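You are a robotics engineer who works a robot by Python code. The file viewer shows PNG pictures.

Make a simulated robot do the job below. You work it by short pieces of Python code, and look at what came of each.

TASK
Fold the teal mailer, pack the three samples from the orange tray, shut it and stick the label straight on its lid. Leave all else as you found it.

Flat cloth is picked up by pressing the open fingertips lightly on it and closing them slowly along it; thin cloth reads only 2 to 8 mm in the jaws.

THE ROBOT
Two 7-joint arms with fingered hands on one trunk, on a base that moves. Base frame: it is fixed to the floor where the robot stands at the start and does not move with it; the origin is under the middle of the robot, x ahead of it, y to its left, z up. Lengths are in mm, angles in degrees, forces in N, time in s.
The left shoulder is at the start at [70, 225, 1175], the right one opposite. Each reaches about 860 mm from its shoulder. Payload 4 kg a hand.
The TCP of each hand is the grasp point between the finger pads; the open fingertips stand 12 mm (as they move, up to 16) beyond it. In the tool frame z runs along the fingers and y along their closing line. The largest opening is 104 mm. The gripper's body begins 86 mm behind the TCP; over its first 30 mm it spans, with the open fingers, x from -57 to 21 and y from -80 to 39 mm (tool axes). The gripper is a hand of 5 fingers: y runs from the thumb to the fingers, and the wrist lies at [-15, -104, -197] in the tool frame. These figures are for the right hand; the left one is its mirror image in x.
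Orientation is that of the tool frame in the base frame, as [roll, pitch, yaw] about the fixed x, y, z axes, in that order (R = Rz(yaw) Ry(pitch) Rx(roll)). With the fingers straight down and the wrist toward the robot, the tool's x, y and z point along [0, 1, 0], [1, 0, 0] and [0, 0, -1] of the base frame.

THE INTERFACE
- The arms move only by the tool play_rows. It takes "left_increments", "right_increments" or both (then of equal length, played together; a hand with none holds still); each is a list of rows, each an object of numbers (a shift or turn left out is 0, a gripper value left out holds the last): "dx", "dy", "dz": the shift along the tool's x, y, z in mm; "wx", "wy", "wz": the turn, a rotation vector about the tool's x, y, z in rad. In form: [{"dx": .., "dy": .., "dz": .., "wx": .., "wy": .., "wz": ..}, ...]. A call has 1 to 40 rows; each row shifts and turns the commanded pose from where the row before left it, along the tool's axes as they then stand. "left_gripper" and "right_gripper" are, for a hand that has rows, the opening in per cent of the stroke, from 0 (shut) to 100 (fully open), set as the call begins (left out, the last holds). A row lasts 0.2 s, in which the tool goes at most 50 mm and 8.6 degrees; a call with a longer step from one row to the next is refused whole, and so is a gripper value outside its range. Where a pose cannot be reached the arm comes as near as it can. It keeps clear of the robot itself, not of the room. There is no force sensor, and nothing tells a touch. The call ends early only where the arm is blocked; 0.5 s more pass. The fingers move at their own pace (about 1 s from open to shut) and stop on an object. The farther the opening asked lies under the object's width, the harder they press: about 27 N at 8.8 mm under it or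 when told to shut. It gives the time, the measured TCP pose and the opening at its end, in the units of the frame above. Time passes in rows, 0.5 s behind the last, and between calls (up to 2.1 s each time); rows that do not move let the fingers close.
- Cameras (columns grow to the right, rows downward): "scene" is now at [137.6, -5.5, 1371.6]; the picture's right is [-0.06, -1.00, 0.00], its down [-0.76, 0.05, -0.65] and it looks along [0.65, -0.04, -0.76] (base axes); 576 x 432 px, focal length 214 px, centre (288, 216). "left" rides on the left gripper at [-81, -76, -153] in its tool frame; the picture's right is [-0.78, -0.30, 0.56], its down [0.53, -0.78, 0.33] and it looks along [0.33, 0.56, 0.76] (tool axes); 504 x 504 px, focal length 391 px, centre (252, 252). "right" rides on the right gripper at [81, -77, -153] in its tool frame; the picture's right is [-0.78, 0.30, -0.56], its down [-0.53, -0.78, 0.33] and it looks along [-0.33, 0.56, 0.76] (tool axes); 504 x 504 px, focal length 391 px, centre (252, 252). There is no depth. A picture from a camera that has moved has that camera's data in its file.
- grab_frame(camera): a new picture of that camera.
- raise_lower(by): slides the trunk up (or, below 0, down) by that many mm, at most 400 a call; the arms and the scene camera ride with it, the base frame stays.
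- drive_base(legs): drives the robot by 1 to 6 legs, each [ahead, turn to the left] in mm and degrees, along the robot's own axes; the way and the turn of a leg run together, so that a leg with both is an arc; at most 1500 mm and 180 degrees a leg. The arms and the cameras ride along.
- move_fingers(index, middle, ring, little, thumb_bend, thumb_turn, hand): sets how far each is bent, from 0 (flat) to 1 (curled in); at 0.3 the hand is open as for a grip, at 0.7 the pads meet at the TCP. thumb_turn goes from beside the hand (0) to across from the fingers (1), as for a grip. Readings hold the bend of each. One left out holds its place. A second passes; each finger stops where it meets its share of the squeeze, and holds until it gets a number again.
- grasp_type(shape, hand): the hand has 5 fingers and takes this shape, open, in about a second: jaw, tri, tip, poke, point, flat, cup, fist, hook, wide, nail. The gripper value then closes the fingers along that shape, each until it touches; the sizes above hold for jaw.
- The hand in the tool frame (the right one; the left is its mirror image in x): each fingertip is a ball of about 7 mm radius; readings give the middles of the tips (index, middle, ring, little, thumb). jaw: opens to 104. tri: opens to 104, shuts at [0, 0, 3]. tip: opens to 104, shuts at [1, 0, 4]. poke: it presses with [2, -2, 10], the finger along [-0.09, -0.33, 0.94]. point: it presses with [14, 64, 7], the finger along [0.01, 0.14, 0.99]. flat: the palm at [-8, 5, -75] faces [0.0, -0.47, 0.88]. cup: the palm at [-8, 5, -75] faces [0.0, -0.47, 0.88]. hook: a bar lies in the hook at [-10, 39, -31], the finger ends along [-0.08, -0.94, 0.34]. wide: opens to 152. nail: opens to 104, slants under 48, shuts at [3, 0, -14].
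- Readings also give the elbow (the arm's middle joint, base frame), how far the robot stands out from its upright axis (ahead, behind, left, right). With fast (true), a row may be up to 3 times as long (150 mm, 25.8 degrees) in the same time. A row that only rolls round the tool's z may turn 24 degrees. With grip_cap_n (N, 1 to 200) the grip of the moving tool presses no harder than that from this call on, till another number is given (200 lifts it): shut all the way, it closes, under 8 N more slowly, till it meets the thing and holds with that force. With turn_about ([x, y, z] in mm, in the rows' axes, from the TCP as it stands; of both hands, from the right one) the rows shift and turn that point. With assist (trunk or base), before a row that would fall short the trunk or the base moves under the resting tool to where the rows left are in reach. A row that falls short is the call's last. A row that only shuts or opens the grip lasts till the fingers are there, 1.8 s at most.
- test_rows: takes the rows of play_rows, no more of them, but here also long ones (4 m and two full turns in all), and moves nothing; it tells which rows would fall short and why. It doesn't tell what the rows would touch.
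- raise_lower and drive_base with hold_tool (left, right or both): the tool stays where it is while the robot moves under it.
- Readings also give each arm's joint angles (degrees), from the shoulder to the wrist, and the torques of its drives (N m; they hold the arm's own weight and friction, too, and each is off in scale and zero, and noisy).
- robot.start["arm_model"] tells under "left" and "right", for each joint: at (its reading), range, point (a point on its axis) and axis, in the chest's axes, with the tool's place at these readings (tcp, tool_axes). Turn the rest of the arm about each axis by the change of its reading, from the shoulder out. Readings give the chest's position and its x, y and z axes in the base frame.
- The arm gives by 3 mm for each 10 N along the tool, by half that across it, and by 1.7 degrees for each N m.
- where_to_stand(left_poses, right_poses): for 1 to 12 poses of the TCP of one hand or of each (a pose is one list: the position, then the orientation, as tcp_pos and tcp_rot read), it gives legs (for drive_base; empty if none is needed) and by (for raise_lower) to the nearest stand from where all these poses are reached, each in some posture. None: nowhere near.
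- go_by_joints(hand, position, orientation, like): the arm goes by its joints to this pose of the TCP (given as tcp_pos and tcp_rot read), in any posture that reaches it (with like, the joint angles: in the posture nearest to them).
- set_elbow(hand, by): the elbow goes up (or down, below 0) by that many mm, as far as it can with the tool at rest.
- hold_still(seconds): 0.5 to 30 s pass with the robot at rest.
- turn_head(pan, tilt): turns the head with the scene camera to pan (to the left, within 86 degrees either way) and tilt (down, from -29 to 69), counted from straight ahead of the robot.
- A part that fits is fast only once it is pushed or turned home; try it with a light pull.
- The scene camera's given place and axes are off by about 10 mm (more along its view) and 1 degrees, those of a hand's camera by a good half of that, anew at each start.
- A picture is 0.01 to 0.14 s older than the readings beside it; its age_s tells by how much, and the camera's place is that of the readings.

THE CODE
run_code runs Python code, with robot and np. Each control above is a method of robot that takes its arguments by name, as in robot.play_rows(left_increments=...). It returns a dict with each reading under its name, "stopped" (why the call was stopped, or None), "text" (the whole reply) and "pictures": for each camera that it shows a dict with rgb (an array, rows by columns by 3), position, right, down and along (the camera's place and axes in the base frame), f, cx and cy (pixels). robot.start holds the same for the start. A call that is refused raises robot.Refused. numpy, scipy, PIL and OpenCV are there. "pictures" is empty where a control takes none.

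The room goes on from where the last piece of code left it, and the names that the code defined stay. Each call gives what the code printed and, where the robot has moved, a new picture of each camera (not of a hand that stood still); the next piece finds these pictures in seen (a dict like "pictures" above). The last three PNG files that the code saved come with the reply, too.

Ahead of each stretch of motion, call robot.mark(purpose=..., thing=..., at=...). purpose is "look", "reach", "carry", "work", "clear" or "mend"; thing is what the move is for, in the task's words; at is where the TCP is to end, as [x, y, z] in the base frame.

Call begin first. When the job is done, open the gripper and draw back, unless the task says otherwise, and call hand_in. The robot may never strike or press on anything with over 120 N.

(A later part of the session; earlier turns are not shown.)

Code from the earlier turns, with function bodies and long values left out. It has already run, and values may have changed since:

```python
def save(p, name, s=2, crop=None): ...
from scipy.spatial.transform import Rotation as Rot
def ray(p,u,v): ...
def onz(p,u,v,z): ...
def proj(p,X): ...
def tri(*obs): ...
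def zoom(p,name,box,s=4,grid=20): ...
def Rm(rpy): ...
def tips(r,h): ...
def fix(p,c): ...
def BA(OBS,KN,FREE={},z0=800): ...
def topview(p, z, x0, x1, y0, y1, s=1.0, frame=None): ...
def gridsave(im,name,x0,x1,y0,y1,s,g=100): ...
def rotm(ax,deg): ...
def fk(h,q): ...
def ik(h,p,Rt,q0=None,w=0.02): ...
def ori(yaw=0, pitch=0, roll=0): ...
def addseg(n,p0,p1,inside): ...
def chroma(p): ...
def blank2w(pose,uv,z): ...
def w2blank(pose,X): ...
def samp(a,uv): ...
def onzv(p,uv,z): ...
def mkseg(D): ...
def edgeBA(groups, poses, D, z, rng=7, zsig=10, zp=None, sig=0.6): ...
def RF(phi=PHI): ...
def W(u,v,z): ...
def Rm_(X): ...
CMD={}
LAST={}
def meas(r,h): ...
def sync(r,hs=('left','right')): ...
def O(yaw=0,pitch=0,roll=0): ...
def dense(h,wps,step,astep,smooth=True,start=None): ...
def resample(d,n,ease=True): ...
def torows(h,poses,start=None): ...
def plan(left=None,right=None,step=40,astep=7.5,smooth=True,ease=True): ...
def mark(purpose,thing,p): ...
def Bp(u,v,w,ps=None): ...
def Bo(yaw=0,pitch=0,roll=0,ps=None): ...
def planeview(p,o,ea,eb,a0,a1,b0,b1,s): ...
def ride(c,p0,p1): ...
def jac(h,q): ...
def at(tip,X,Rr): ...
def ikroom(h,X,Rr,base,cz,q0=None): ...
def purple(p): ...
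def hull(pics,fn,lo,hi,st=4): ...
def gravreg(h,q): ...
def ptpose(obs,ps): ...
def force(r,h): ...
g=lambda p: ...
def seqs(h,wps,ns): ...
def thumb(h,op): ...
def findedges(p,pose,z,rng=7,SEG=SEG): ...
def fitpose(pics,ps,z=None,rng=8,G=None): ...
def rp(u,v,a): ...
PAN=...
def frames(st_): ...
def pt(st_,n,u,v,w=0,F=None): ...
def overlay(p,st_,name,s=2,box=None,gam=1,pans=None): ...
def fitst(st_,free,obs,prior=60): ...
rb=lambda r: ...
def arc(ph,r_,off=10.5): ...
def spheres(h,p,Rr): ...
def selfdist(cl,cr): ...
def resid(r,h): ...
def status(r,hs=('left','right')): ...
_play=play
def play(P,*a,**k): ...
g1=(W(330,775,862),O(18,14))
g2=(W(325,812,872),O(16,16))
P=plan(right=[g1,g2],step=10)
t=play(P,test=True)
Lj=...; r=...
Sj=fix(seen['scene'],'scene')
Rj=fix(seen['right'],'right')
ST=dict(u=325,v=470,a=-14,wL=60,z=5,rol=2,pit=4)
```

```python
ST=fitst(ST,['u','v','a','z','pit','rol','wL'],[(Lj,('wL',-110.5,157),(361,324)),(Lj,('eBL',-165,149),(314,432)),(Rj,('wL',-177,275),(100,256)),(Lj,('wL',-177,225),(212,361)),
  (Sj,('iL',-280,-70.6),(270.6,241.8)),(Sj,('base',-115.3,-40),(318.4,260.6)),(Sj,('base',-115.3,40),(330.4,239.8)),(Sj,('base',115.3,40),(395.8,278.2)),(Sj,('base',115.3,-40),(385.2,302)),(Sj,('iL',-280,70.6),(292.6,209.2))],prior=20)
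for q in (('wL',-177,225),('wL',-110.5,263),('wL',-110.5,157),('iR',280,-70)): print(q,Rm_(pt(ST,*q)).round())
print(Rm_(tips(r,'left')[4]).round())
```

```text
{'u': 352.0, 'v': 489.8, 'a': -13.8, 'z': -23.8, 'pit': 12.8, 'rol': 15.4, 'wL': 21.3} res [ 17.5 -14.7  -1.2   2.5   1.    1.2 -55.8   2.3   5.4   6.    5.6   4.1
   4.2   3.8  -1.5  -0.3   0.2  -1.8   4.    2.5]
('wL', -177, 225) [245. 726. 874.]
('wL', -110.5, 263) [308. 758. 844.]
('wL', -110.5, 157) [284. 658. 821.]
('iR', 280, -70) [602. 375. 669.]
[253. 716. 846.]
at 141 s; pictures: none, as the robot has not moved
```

```python
ST=dict(u=330,v=485,a=-16,wL=60,z=5,rol=2,pit=4)
ST=fitst(ST,['u','v','a','z','pit','rol','wL'],[(Lj,('wL',-110.5,157),(361,324)),(Lj,('eBL',-117.5,152),(357,343)),(Rj,('wL',-177,275),(100,256)),
  (Sj,('iL',-280,-70.6),(270.6,241.8)),(Sj,('base',-115.3,-40),(318.4,260.6)),(Sj,('base',-115.3,40),(330.4,239.8)),(Sj,('base',115.3,40),(395.8,278.2)),(Sj,('base',115.3,-40),(385.2,302)),(Sj,('iL',-280,70.6),(292.6,209.2))],prior=20)
for q in (('wL',-177,225),('wL',-110.5,263),('wL',-110.5,157),('iR',280,-70)): print(q,Rm_(pt(ST,*q)).round())
overlay(Lj,ST,'a.png',2,(150,180,450,504),gam=.7)
```

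```text
{'u': 331.5, 'v': 478.2, 'a': -17.8, 'z': 19.8, 'pit': 6.5, 'rol': 3.6, 'wL': 25.7} res [-0.6  0.8  4.4 -0.9 -0.  -0.5  0.3 -1.9 -0.4 -1.3 -0.1 -0.4  0.6  0.8
  0.5  0.4  1.3 -1. ]
('wL', -177, 225) [238. 738. 865.]
('wL', -110.5, 263) [306. 760. 837.]
('wL', -110.5, 157) [274. 660. 825.]
('iR', 280, -70) [577. 328. 775.]
at 141 s; pictures: a.png
```

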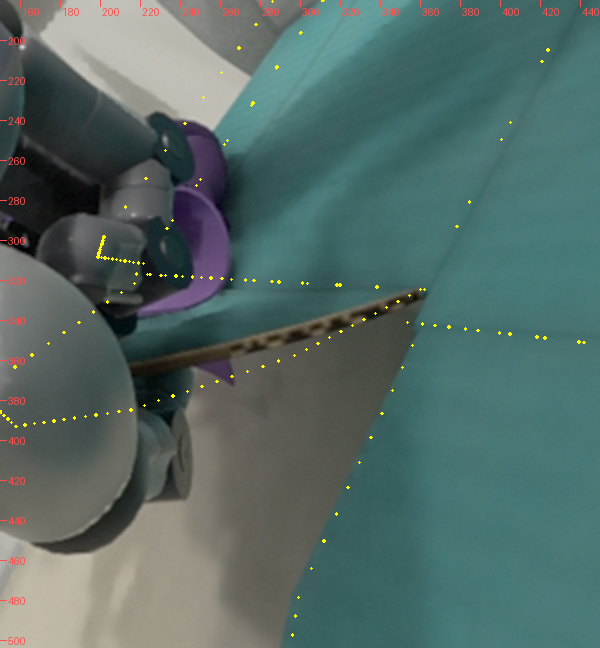

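```python
pl,Rl=CMD['left']
cl=[(pl+W(-45,-12,-6),Rl),(pl+W(-105,-45,10),Rl)]
g1=(W(318,812,925),O(16,16))
P={'left':seqs('left',[cl],[7])+[cl[-1]]*3,'right':[CMD['right']]*4+seqs('right',[g1],[6])}
t=play(P,test=True)
if 'short' not in t['text']:
    mark("mend","purple cloth caught in the teal mailer",g1[0])
    r=play(P)
```

```text
10 rows: every row is in reach
left fingertips at the last pose, as now bent (base frame): [[603.0, 215.0, 891.0], [610.0, 229.0, 894.0], [612.0, 244.0, 901.0], [615.0, 254.0, 907.0], [645.0, 234.0, 855.0]]
right fingertips at the last pose, as now bent (base frame): [[856.0, 172.0, 920.0], [868.0, 160.0, 920.0], [878.0, 147.0, 923.0], [889.0, 136.0, 936.0], [850.0, 159.0, 917.0]]
t 143.3 stopped None chest z 1287.7 tilt [0.0002 0.0002]
  left room [165.  657.8 850.9] err [-2.6 -1.2 -0.6] aerr [-0.  -0.  -0.1] F [-1.1 -1.1  1.1] open 40.0 elbow [-122  286 1053] q [43, 10, -72, 59, 137, -31, -117]
  right room [320.  813.8 922.9] err [ 2.   1.8 -2.1] aerr [ 0.3 -0.   0.2] F [-0.5  0.9 -1.4] open 0.0 elbow [473 387 988] q [15, 17, 4, 96, 13, -58, 4]
at 143 s; pictures: scene, right, left
```

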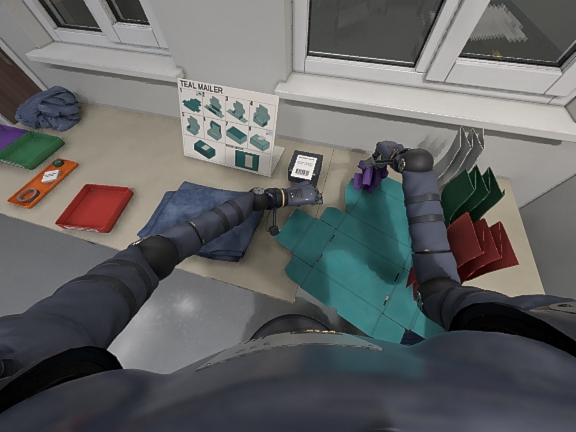

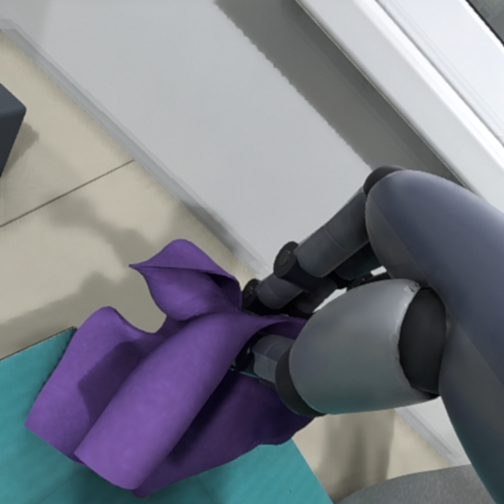

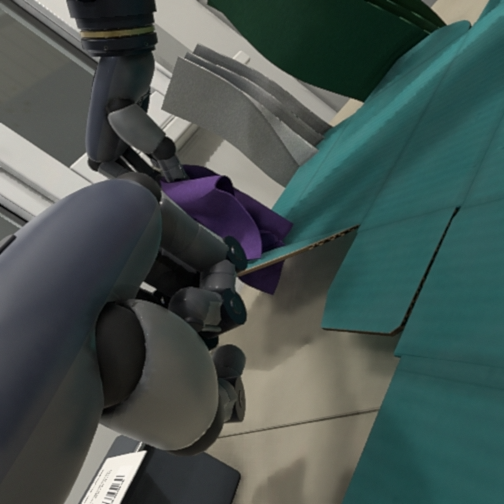

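```python
Lj=fix(seen['left'],'left');Rj=fix(seen['right'],'right');Sj=fix(seen['scene'],'scene')
print(r['left_fingertips'][4],r['left_bend'])
zoom({'rgb':g(Lj)},'a.png',(200,170,370,320),7,20)
```

```text
[17.9, -7.6, -9.4] [1.0, 1.0, 1.0, 1.0, 0.61, 1.0]
at 143 s; pictures: a.png
```

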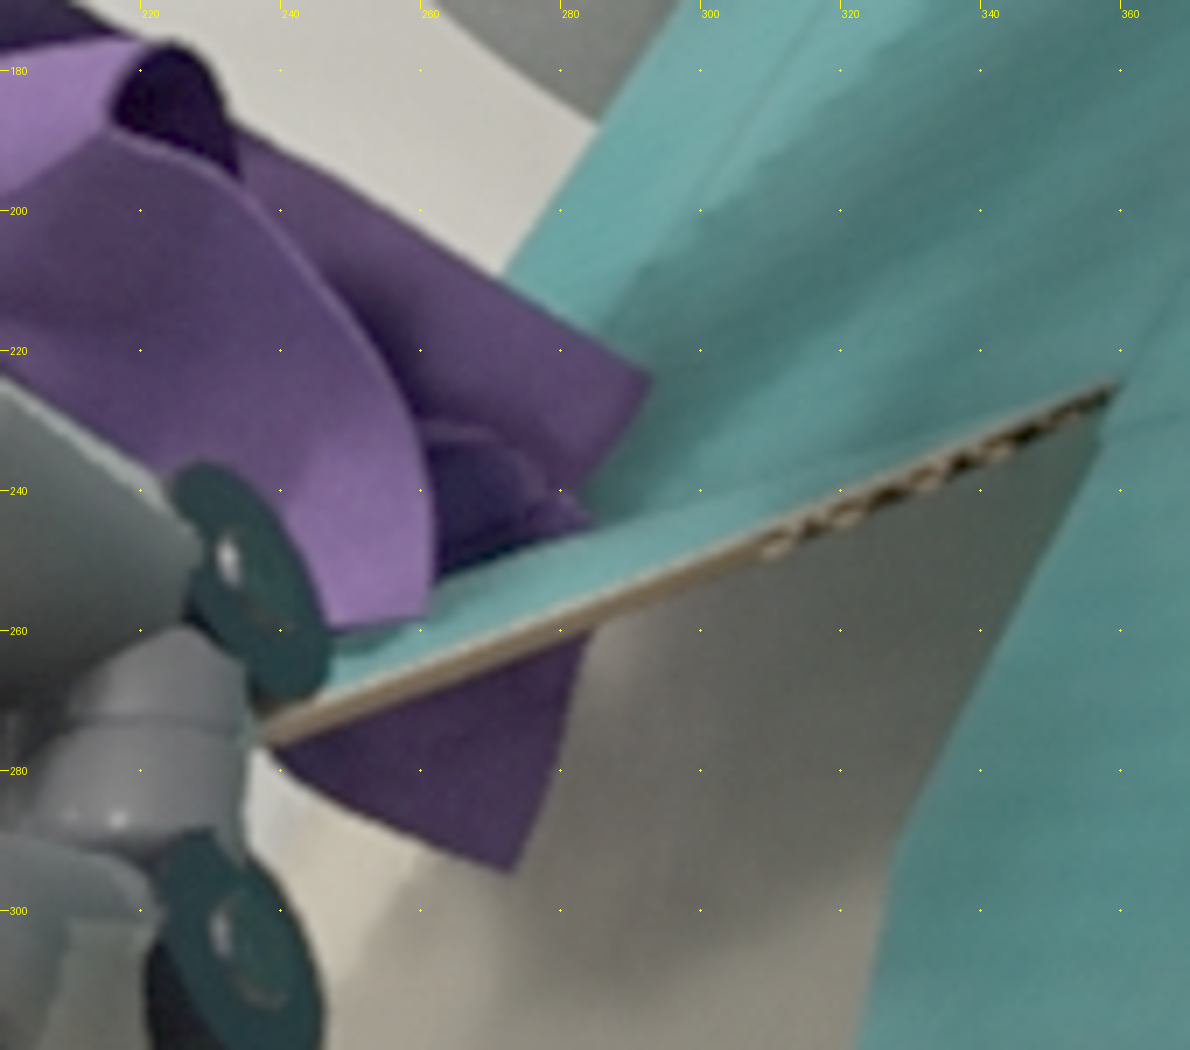

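```python
hl=(W(95,610,905),O(-80,5,25))
g1=(W(255,768,915),O(20,16)); g2=(W(192,738,898),O(26,16)); g3=(W(196,785,852),O(28,16))
print(selfdist(hl,g2),selfdist(hl,g3))
P={'left':seqs('left',[hl],[5])+[hl]*11,'right':[CMD['right']]*2+seqs('right',[[g1,g2],g3],[10,4])}
t=play(P,test=True)
if 'short' not in t['text']:
    mark("mend","teal mailer caught on the purple cloth",g3[0])
    r=play(P,lg=62)
```

```text
(26, 'litMCP', 'cam') (17, 'ringPIP', 'cam')
16 rows: every row is in reach
left fingertips at the last pose, as now bent (base frame): [[537.0, 234.0, 954.0], [547.0, 245.0, 961.0], [553.0, 255.0, 971.0], [559.0, 261.0, 980.0], [570.0, 261.0, 919.0]]
right fingertips at the last pose, as now bent (base frame): [[766.0, 261.0, 847.0], [781.0, 251.0, 847.0], [793.0, 241.0, 850.0], [806.0, 232.0, 862.0], [764.0, 246.0, 843.0]]
t 147.0 stopped None chest z 1287.3 tilt [0.0002 0.0003]
  left room [ 95.6 609.1 903.1] err [ 0.6 -0.9 -1.9] aerr [ 0.2 -0.4 -0. ] F [-0.1  0.8  0. ] open 64.0 elbow [-190  356 1269] q [89, 17, -128, 90, 123, -4, -70]
  right room [197.5 785.1 848.8] err [ 1.5  0.1 -3.2] aerr [ 0.1  0.  -0.2] F [-0.9  0.3 -0.8] open 0.0 elbow [448 395 986] q [17, 14, -14, 84, 11, -45, 8]
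at 147 s; pictures: scene, right, left
```

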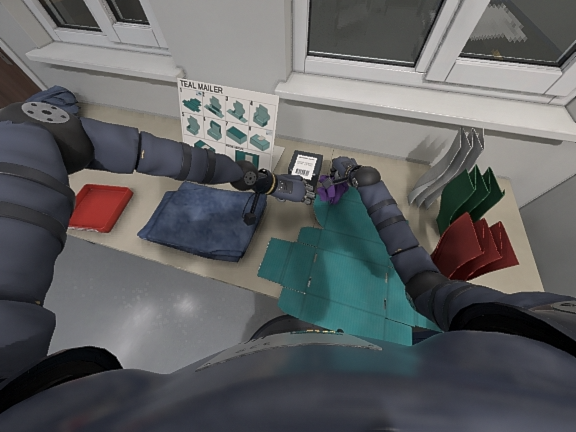

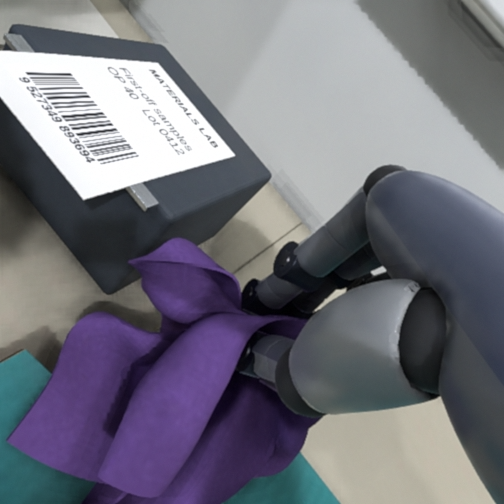

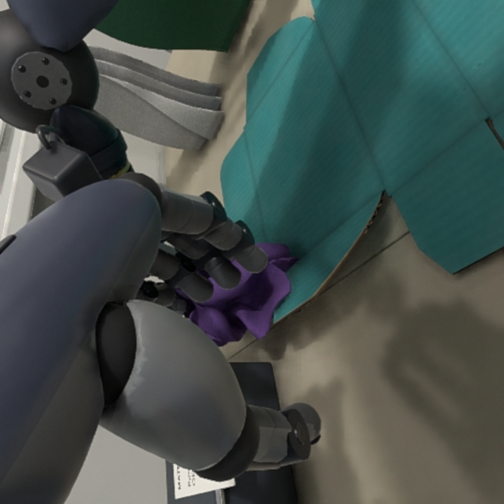

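```python
import inspect
S=fix(robot.grab_frame(camera='scene')['pictures']['scene'],'scene')
L=fix(robot.grab_frame(camera='left')['pictures']['left'],'left')
R=fix(robot.grab_frame(camera='right')['pictures']['right'],'right')
from PIL import Image
Image.fromarray(S['rgb']).resize((1152,864),Image.LANCZOS).save('s.png')
Image.fromarray(L['rgb']).resize((1008,1008),Image.LANCZOS).save('l.png')
Image.fromarray(R['rgb']).resize((1008,1008),Image.LANCZOS).save('r.png')
```

```text
at 147 s; pictures: s.png, l.png, r.png
```

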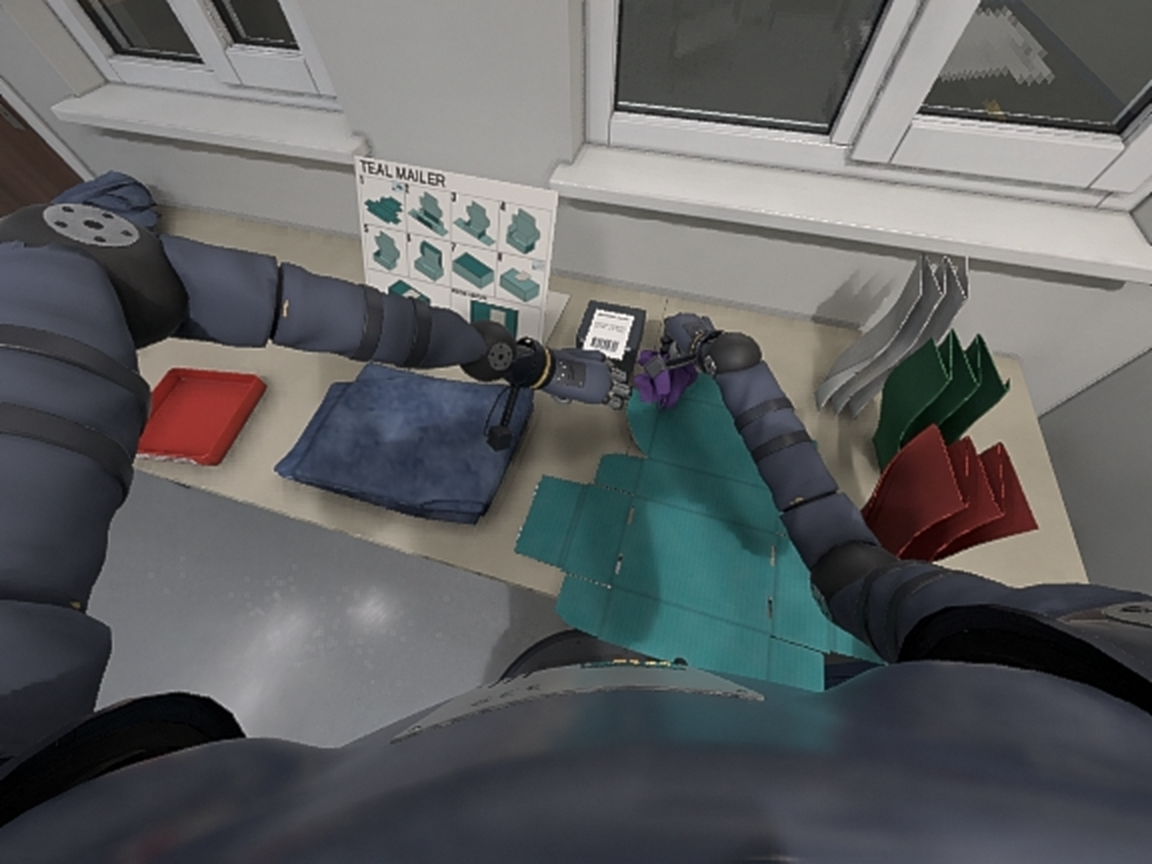

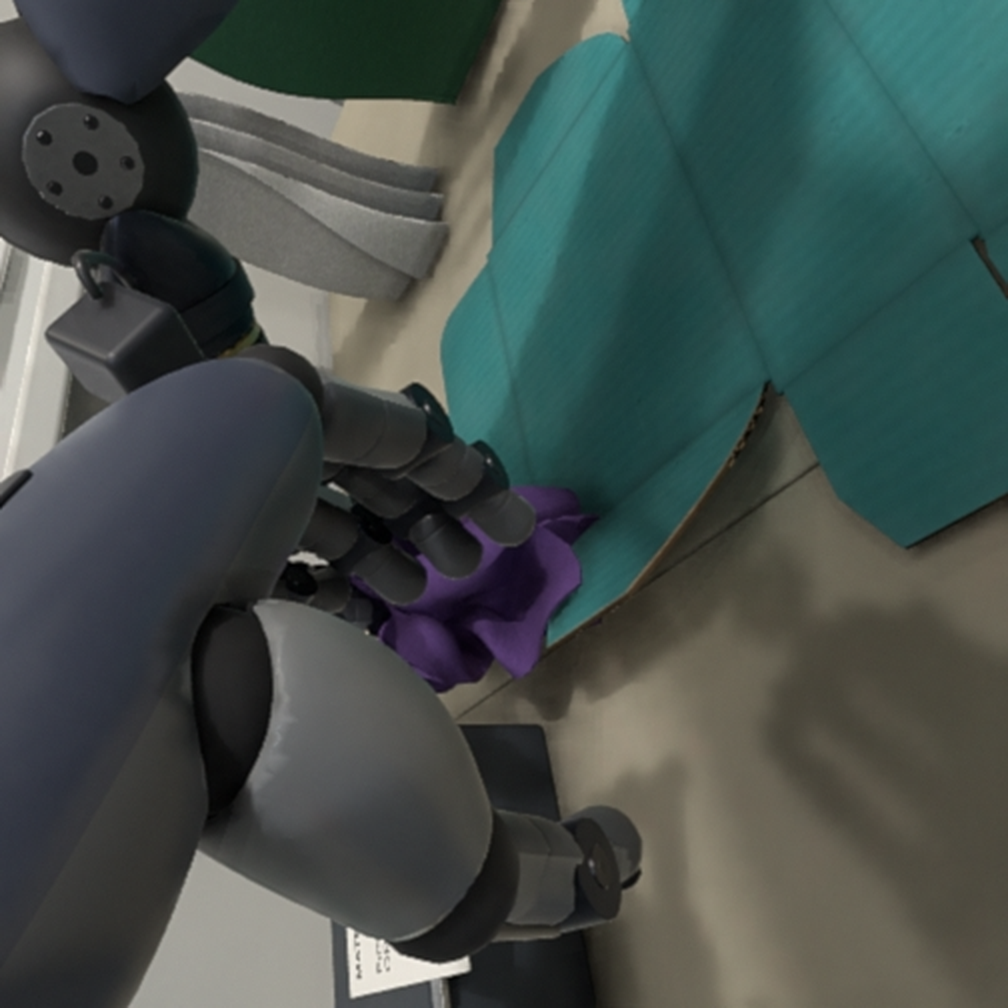

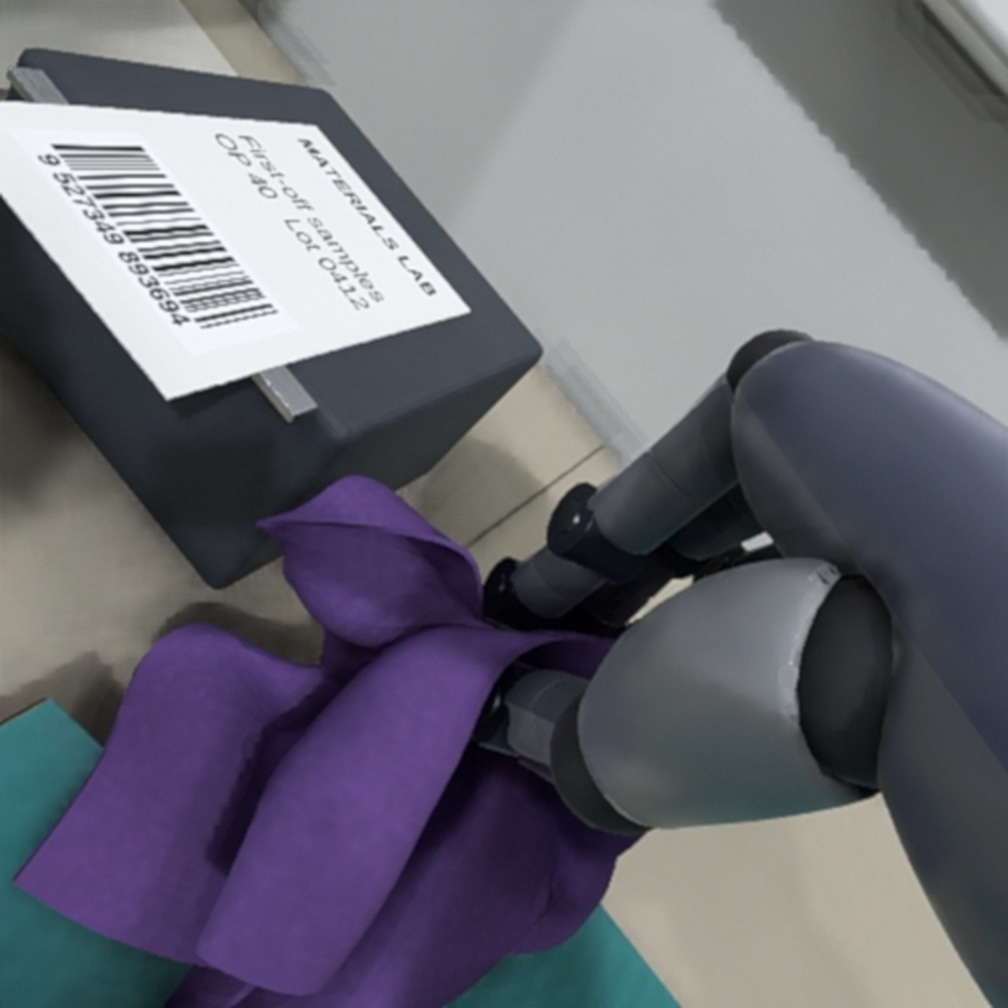

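```python
print(ST)
print(PAN)
st=dict(ST); st.update(u=320,v=460,a=2,pit=0,rol=0,lid=0,back=0,wL=30)
overlay(S,st,'a.png',4,(230,160,460,360))
overlay(L,st,'b.png',2,gam=.8)
```

```text
{'u': 331.5, 'v': 478.2, 'a': -17.8, 'wL': 25.7, 'z': 19.8, 'rol': 3.6, 'pit': 6.5}
{'base': (None, None, None, [(-121.0, -77.0), (121.0, -77.0), (121.0, 77.0), (-121.0, 77.0)]), 'front': ('base', (0, -77.0), (-1, 0), [(-117.5, -77.0), (117.5, -77.0), (117.5, -153), (-117.5, -153)]), 'back': ('base', (0, 77.0), (1, 0), [(-117.5, 77.0), (117.5, 77.0), (117.5, 156), (-117.5, 156)]), 'lid': ('back', (0, 156), (1, 0), [(-110.5, 156), (110.5, 156), (110.5, 308), (-110.5, 308)]), 'tuck': ('lid', (0, 308), (1, 0), [(-106, 308), (106, 308), (103, 368), (92, 380), (-92, 380), (-103, 368)]), 'eFL': ('front', (-117.5, 0), (0, 1), [(-117.5, -80), (-186, -80), (-190, -84), (-190, -135), (-165, -148), (-117.5, -151.5)]), 'eBL': ('back', (-117.5, 0), (0, 1), [(-117.5, 80), (-186, 80), (-190, 84), (-190, 135), (-165, 149), (-117.5, 152)]), 'oL': ('base', (-121.0, 0), (0, 1), [(-121.0, -77), (-199, -77), (-199, 77), (-121.0, 77)]), 'tL': ('oL', (-199, 0), (0, 1), [(-199, -73.7), (-206, -73.5), (-206, 73.5), (-199, 73.7)]), 'iL': ('tL', (-206, 0), (0, 1), [(-206, -73.5), (-280, -70.6), (-280, 70.6), (-206, 73.5)]), 'wL': ('lid', (-110.5, 0), (0, 1), [(-110.5, 157), (-135, 166), (-160, 191), (-177, 225), (-177, 275), (-110.5, 297)]), 'eFR': ('front', (117.5, 0), (0, -1), [(117.5, -80), (186, -80), (190, -84), (190, -135), (165, -148), (117.5, -151.5)]), 'eBR': ('back', (117.5, 0), (0, -1), [(117.5, 80), (186, 80), (190, 84), (190, 135), (165, 149), (117.5, 152)]), 'oR': ('base', (121.0, 0), (0, -1), [(121.0, -77), (199, -77), (199, 77), (121.0, 77)]), 'tR': ('oR', (199, 0), (0, -1), [(199, -73.7), (206, -73.5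), (206, 73.5), (199, 73.7)]), 'iR': ('tR', (206, 0), (0, -1), [(206, -73.5), (280, -70.6), (280, 70.6), (206, 73.5)]), 'wR': ('lid', (110.5, 0), (0, -1), [(110.5, 157), (135, 166), (160, 191), (177, 225), (177, 275), (110.5, 297)])}
at 147 s; pictures: a.png, b.png
```

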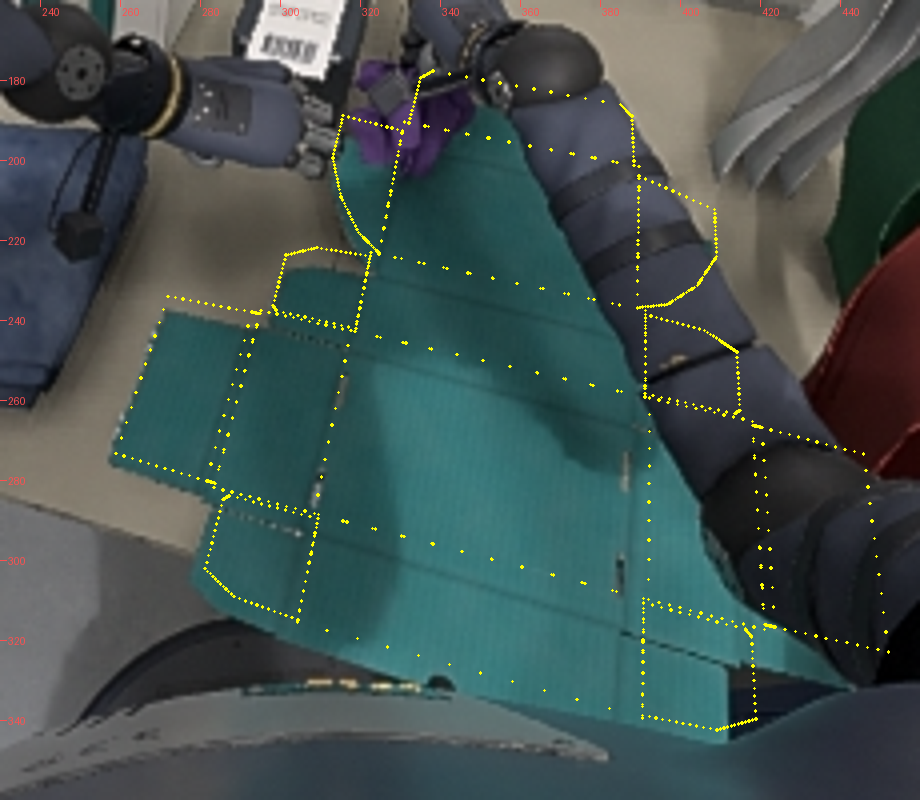

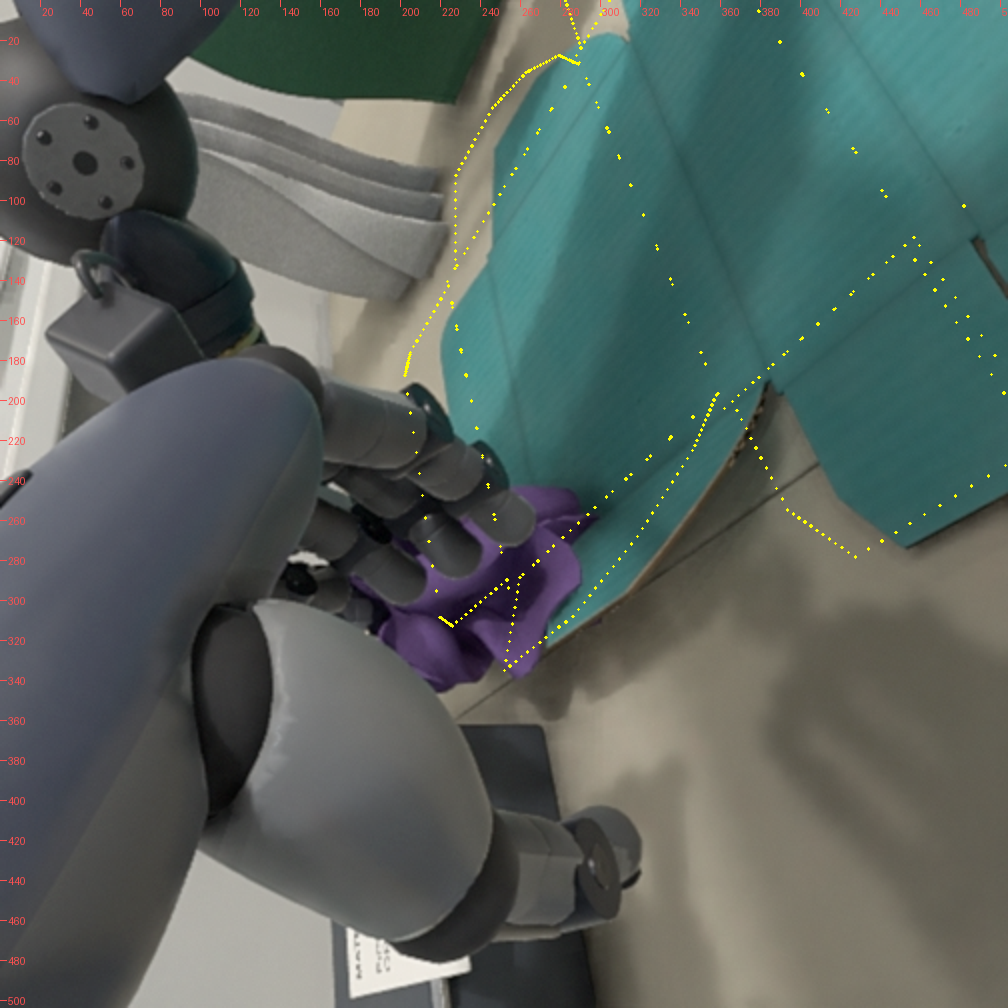

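```python
st=dict(u=320,v=455,a=0,z=0,pit=0,rol=0,lid=0,back=0,wL=30)
obs=[(L,('lid',-110.5,157),(384.5,190)),(L,('lid',110.5,157),(314,19)),(L,('lid',110.5,300),(244,130)),(L,('back',-117.5,78),(487,119)),
(S,('iL',-280,-70.6),(257.5,275.5)),(S,('iL',-280,70.6),(271.5,238)),(S,('base',121,-77),(385,318)),(S,('base',-121,-77),(306,293)),(L,('wL',-177,275),(272,324))]
st=fitst(st,['u','v','a','z','pit','rol','wL'],obs,prior=60)
st2=fitst(dict(st,z=0,pit=0,rol=0),['u','v','a','wL'],obs,prior=60)
overlay(S,st2,'a.png',4,(230,160,460,360))
overlay(L,st2,'b.png',2,gam=.8)
```

```text
{'u': 316.3, 'v': 445.6, 'a': -0.4, 'z': 0.4, 'pit': 0.6, 'rol': 0.2, 'wL': 29.7} res [-1.3  1.5 -0.2  2.3  0.1 -5.8  1.5 -0.8  0.  -0.1  0.4 -1.1  1.6 -0.7
 -0.8 -0.8  0.2 -0.4]
{'u': 317.7, 'v': 447.0, 'a': -0.1, 'wL': 32.0} res [-0.3  2.2 -0.3  4.3  1.4 -4.   0.8 -0.1  0.6  0.   0.8 -0.8  2.3 -1.3
 -0.2 -0.9  0.7 -1.5]
at 147 s; pictures: a.png, b.png
```

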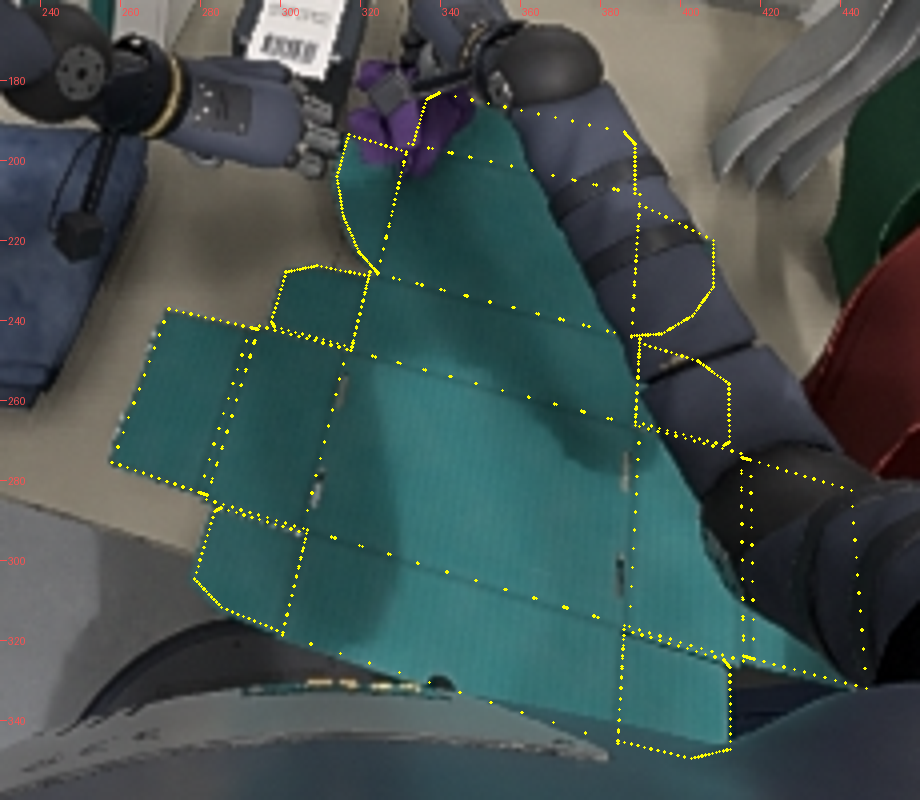

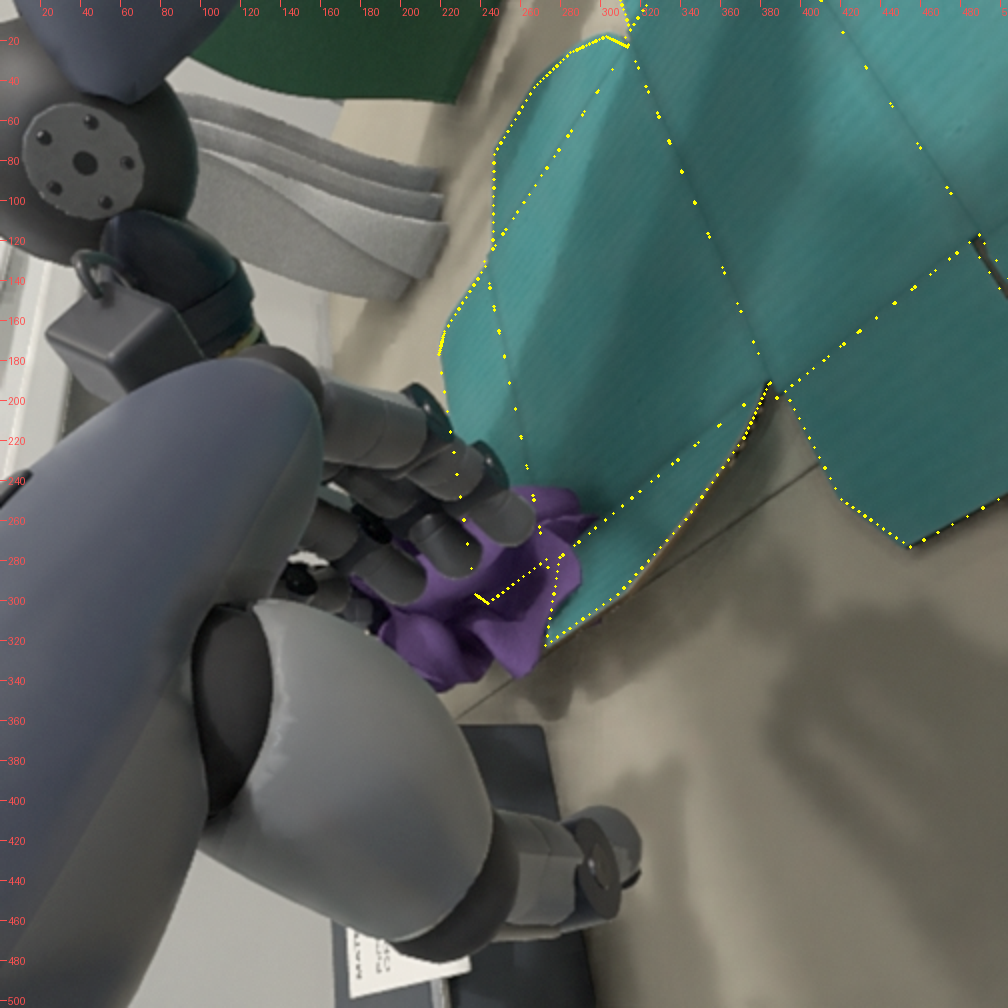

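```python
ST=st2; pose=rp(317.7,447,-0.1)
r=LAST['r']; status(r)
print([k for k in r.keys()])
cr=(W(207,812,808),O(28,16))
for yaw,pit,rol in [(-80,5,25),(-80,15,10),(-70,15,0),(-60,20,0),(-45,20,0),(-60,30,0),(-80,25,0)]:
    cl=(Bp(-100,135,11),O(yaw,pit,rol))
    print(yaw,pit,rol,selfdist(cl,cr))
    play(plan(left=[(Bp(-130,135,70),O((yaw-80)/2,pit,rol)),cl]),test=True)
```

```text
t 147.0 stopped None chest z 1287.3 tilt [0.0002 0.0003]
  left room [ 95.6 609.1 903.1] err [ 0.6 -0.9 -1.9] aerr [ 0.2 -0.4 -0. ] F [-0.1  0.8  0. ] open 64.0 elbow [-190  356 1269] q [89, 17, -128, 90, 123, -4, -70]
  right room [197.5 785.1 848.8] err [ 1.5  0.1 -3.2] aerr [ 0.1  0.  -0.2] F [-0.9  0.3 -0.8] open 0.0 elbow [448 395 986] q [17, 14, -14, 84, 11, -45, 8]
['stopped', 'text', 'time_s', 'left_tcp_pos', 'left_tcp_rot', 'left_opening', 'left_shape', 'left_bend', 'left_fingertips', 'left_joint angles', 'left_joint torques', 'left_elbow', 'right_tcp_pos', 'right_tcp_rot', 'right_opening', 'right_shape', 'right_bend', 'right_fingertips', 'right_joint angles', 'right_joint torques', 'right_elbow', "left joints allow a turn about the tool's z of", "right joints allow a turn about the tool's z of", 'trunk travel left (down, up)', 'robot x, y, heading', 'stands out', 'chest position', 'chest axes', 'head pan, tilt', 'pictures']
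-80 5 25 (67, 'litMCP', 'cam')
6 rows: every row is in reach
left fingertips at the last pose, as now bent (base frame): [[631.0, 95.0, 789.0], [643.0, 105.0, 796.0], [653.0, 114.0, 807.0], [659.0, 120.0, 824.0], [584.0, 158.0, 786.0]]
-80 15 10 (47, 'litMCP', 'cam')
6 rows: every row is in reach
left fingertips at the last pose, as now bent (base frame): [[630.0, 94.0, 797.0], [642.0, 105.0, 800.0], [654.0, 116.0, 807.0], [662.0, 126.0, 821.0], [585.0, 157.0, 779.0]]
-70 15 0 (40, 'litMCP', 'cam')
7 rows: every row is in reach
left fingertips at the last pose, as now bent (base frame): [[636.0, 99.0, 798.0], [646.0, 113.0, 798.0], [656.0, 126.0, 802.0], [664.0, 139.0, 814.0], [579.0, 151.0, 778.0]]
-60 20 0 (40, 'litMCP', 'cam')
7 rows: every row is in reach
left fingertips at the last pose, as now bent (base frame): [[640.0, 104.0, 802.0], [647.0, 119.0, 802.0], [655.0, 135.0, 806.0], [659.0, 149.0, 817.0], [576.0, 144.0, 775.0]]
-45 20 0 (44, 'litMCP', 'cam')
8 rows: every row is in reach
left fingertips at the last pose, as now bent (base frame): [[644.0, 113.0, 802.0], [648.0, 130.0, 802.0], [651.0, 147.0, 806.0], [651.0, 162.0, 817.0], [573.0, 135.0, 775.0]]
-60 30 0 (46, 'litMCP', 'cam')
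8 rows: every row is in reach
left fingertips at the last pose, as now bent (base frame): [[638.0, 105.0, 808.0], [645.0, 120.0, 808.0], [652.0, 136.0, 812.0], [655.0, 152.0, 823.0], [579.0, 143.0, 769.0]]
-80 25 0 (39, 'litMCP', 'cam')
8 rows: every row is in reach
left fingertips at the last pose, as now bent (base frame): [[629.0, 96.0, 805.0], [642.0, 107.0, 805.0], [654.0, 119.0, 809.0], [662.0, 133.0, 820.0], [585.0, 153.0, 772.0]]
at 147 s; pictures: scene
```

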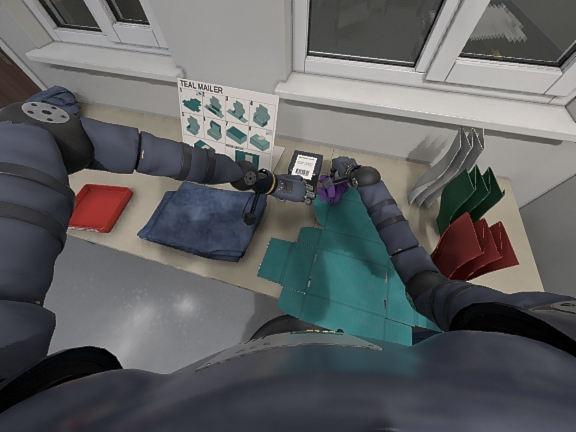

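```python
cl=(Bp(-100,150,10),O(-72,8,6)); cr=(W(207,800,812),O(28,16))
print(selfdist(cl,cr)); ikroom('right',W(210,850,808),O(28,16),rb(r),1287); ikroom('right',*cr,rb(r),1287)
P={'left':seqs('left',[[(Bp(-125,150,75),O(-76,7,14)),(Bp(-100,150,30),O(-72,8,6))],cl],[7,3]),'right':seqs('right',[cr],[10])}
mark('mend','purple cloth snagged in the mailer',cl[0])
r=play(P,lg=0)
print(Rm_(tips(r,'left').T).T.round(1) if False else [Rm_(t).round(1) for t in tips(r,'left')])
```

```text
(26, 'palm', 'cam')
right [ 29.  16. -18.  59.  21. -32.   1.] 0.0 elbow [ 436.  447. 1017.] wrist [296. 720. 969.]
right [ 20.  16. -16.  74.  14. -37.   7.] 0.0 elbow [453. 405. 993.] wrist [293. 670. 973.]
t 150.2 stopped None chest z 1287.3 tilt [-0.0002 -0.0003]
  left room [218.6 597.9 794.6] err [0.6 0.7 3.6] aerr [ 0.3 -0.1  0.2] F [-1.1  1.   7.1] open 0.1 elbow [ -89  378 1156] q [68, -1, -120, 63, 127, -15, -64]
  right room [208.9 801.  808.9] err [ 1.9  1.  -3.1] aerr [ 0.3  0.1 -0.2] F [-1.4  0.6 -0.3] open 0.0 elbow [446 403 992] q [19, 15, -14, 74, 14, -36, 6]
[array([223.4, 592.4, 790.4]), array([217.3, 608.7, 792.2]), array([212.8, 625.5, 797.6]), array([210.7, 638.6, 812.6]), array([217.3, 599. , 794. ])]
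at 150 s; pictures: scene, right, left
```

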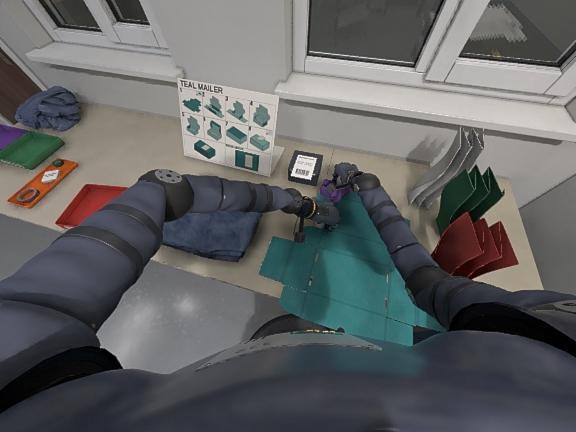

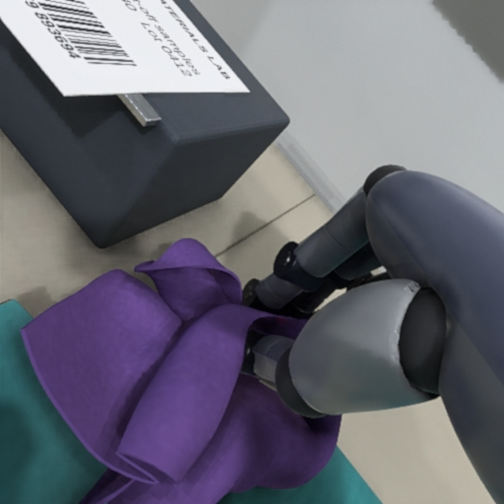

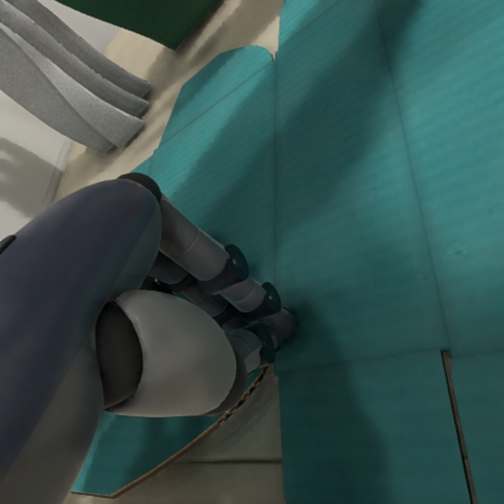

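```python
L0=fix(seen['left'],'left'); R0=fix(seen['right'],'right')
P={'left':seqs('left',[(Bp(-100,150,-1),O(-72,8,6))]*2,[3,4]),'right':seqs('right',[(W(207,808,810),O(28,16)),(W(208,828,808),O(28,16))],[3,4])}
mark('mend','purple cloth snagged in the mailer',W(208,828,808))
r=play(P)
print([Rm_(t).round(1) for t in tips(r,'left')])
```

```text
t 152.1 stopped None chest z 1287.1 tilt [-0.0032 -0.002 ]
  left room [221.1 598.4 794.8] err [ 3.1  1.2 14.8] aerr [ 0.7 -0.7  0.4] F [-3.9 -0.6 26.6] open 0.1 elbow [ -86  374 1148] q [67, -1, -118, 62, 126, -16, -65]
  right room [208.7 824.  807.4] err [ 0.7 -4.  -0.6] aerr [-0.2 -0.  -0.1] F [  1.1 -12.8   2.4] open 0.0 elbow [ 439  429 1004] q [24, 15, -16, 66, 18, -34, 3]
[array([223.3, 592.7, 791.9]), array([219.8, 609.3, 792.5]), array([215.1, 626. , 797.9]), array([212.8, 639. , 813. ]), array([219.7, 599.5, 794.2])]
at 152 s; pictures: scene, right
```

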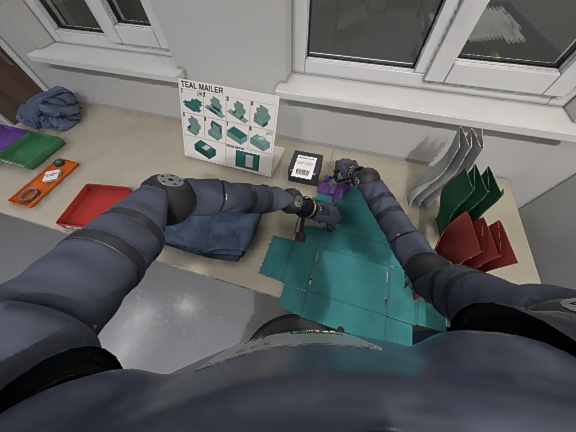

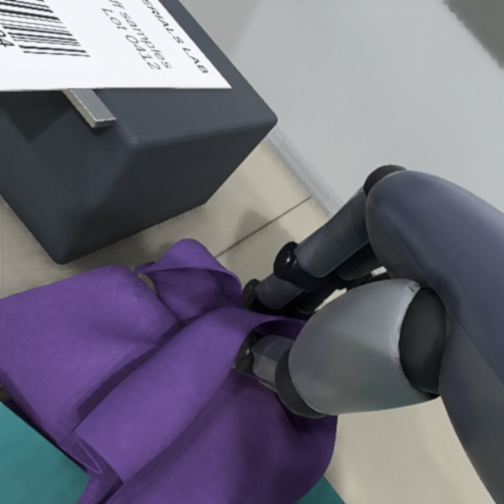

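```python
P={'left':seqs('left',[(Bp(-100,150,-9),O(-72,8,6))]*2,[2,6]),'right':seqs('right',[(W(208,830,808),O(28,16)),(W(220,838,808),O(28,16)),(W(200,842,808),O(28,16)),(W(208,845,808),O(28,16))],[2,2,2,2])}
r=play(P)
print([Rm_(t).round(1) for t in tips(r,'left')])
L1=fix(robot.grab_frame(camera='left')['pictures']['left'],'left')
overlay(L1,ST,'b.png',2,gam=.8)
```

```text
t 154.2 stopped None chest z 1286.7 tilt [-0.0047 -0.0032]
  left room [222.6 599.7 792.6] err [ 4.6  2.5 20.6] aerr [ 0.8 -1.   0.5] F [-3.5  0.9 40. ] open 0.1 elbow [ -84  376 1144] q [66, -1, -117, 60, 126, -16, -66]
  right room [210.1 835.5 805.5] err [ 2.1 -9.5 -2.5] aerr [-0.7  0.1 -0.2] F [  2.  -23.3   3.5] open 0.0 elbow [ 436  440 1011] q [27, 16, -17, 61, 21, -33, 1]
[array([223.3, 594.4, 789.6]), array([222. , 612.2, 791. ]), array([216.6, 627.2, 795.8]), array([214.2, 640.2, 810.9]), array([221.8, 602.4, 792.9])]
at 154 s; pictures: scene, right, b.png
```

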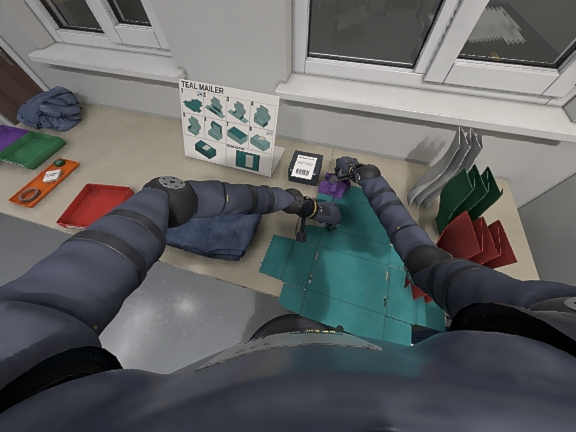

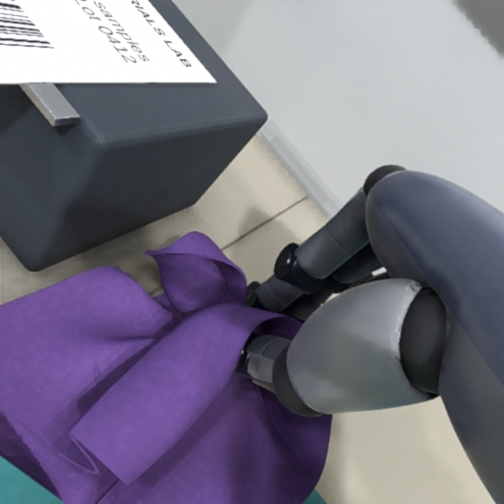

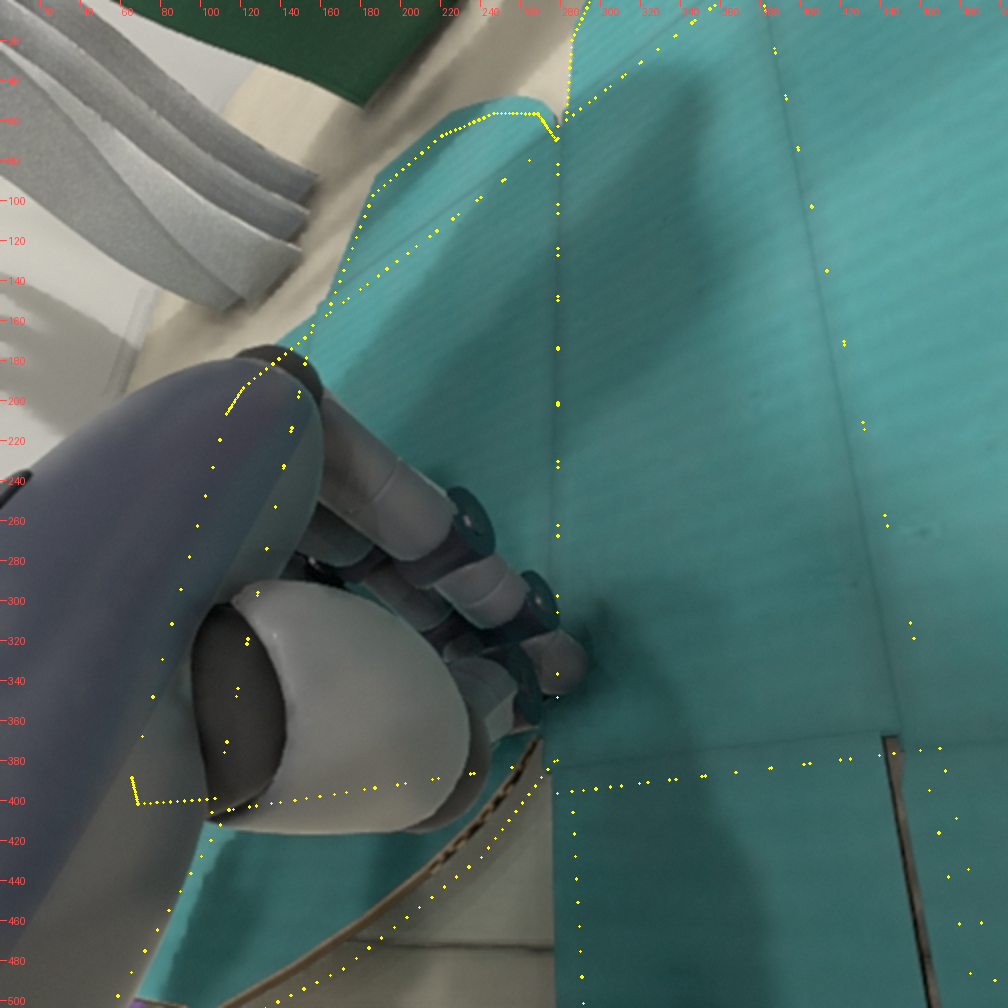

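```python
P={'left':seqs('left',[(Bp(-101,148,-15),O(-72,8,6))]*2,[2,4]),'right':seqs('right',[(W(208,848,809),O(28,16)),(W(208,866,810),O(28,16))],[2,4])}
r=play(P)
print([Rm_(t).round(1) for t in tips(r,'left')])
L1=fix(robot.grab_frame(camera='left')['pictures']['left'],'left')
overlay(L1,ST,'b.png',2,gam=.8)
S1=fix(robot.grab_frame(camera='scene')['pictures']['scene'],'scene')
overlay(S1,ST,'a.png',7,(280,140,400,240))
```

```text
t 155.9 stopped None chest z 1288.8 tilt [-0.0057 -0.0041]
  left room [223.  602.8 793.8] err [ 6.1  7.7 27.8] aerr [ 1.4 -1.1  0.8] F [-4.2  3.7 48.2] open 0.1 elbow [ -83  375 1141] q [65, -1, -116, 60, 126, -16, -67]
  right room [210.3 852.8 806.7] err [  2.3 -13.2  -3.3] aerr [-1.2 -0.1 -0.1] F [  4.1 -31.2   3.4] open 0.0 elbow [ 431  457 1023] q [31, 16, -18, 55, 24, -31, -1]
[array([223.8, 597.6, 790.7]), array([222.4, 615.4, 792.3]), array([216.9, 630.3, 797.3]), array([214.4, 643.1, 812.5]), array([222.2, 605.5, 794.2])]
at 156 s; pictures: scene, right, b.png, a.png
```

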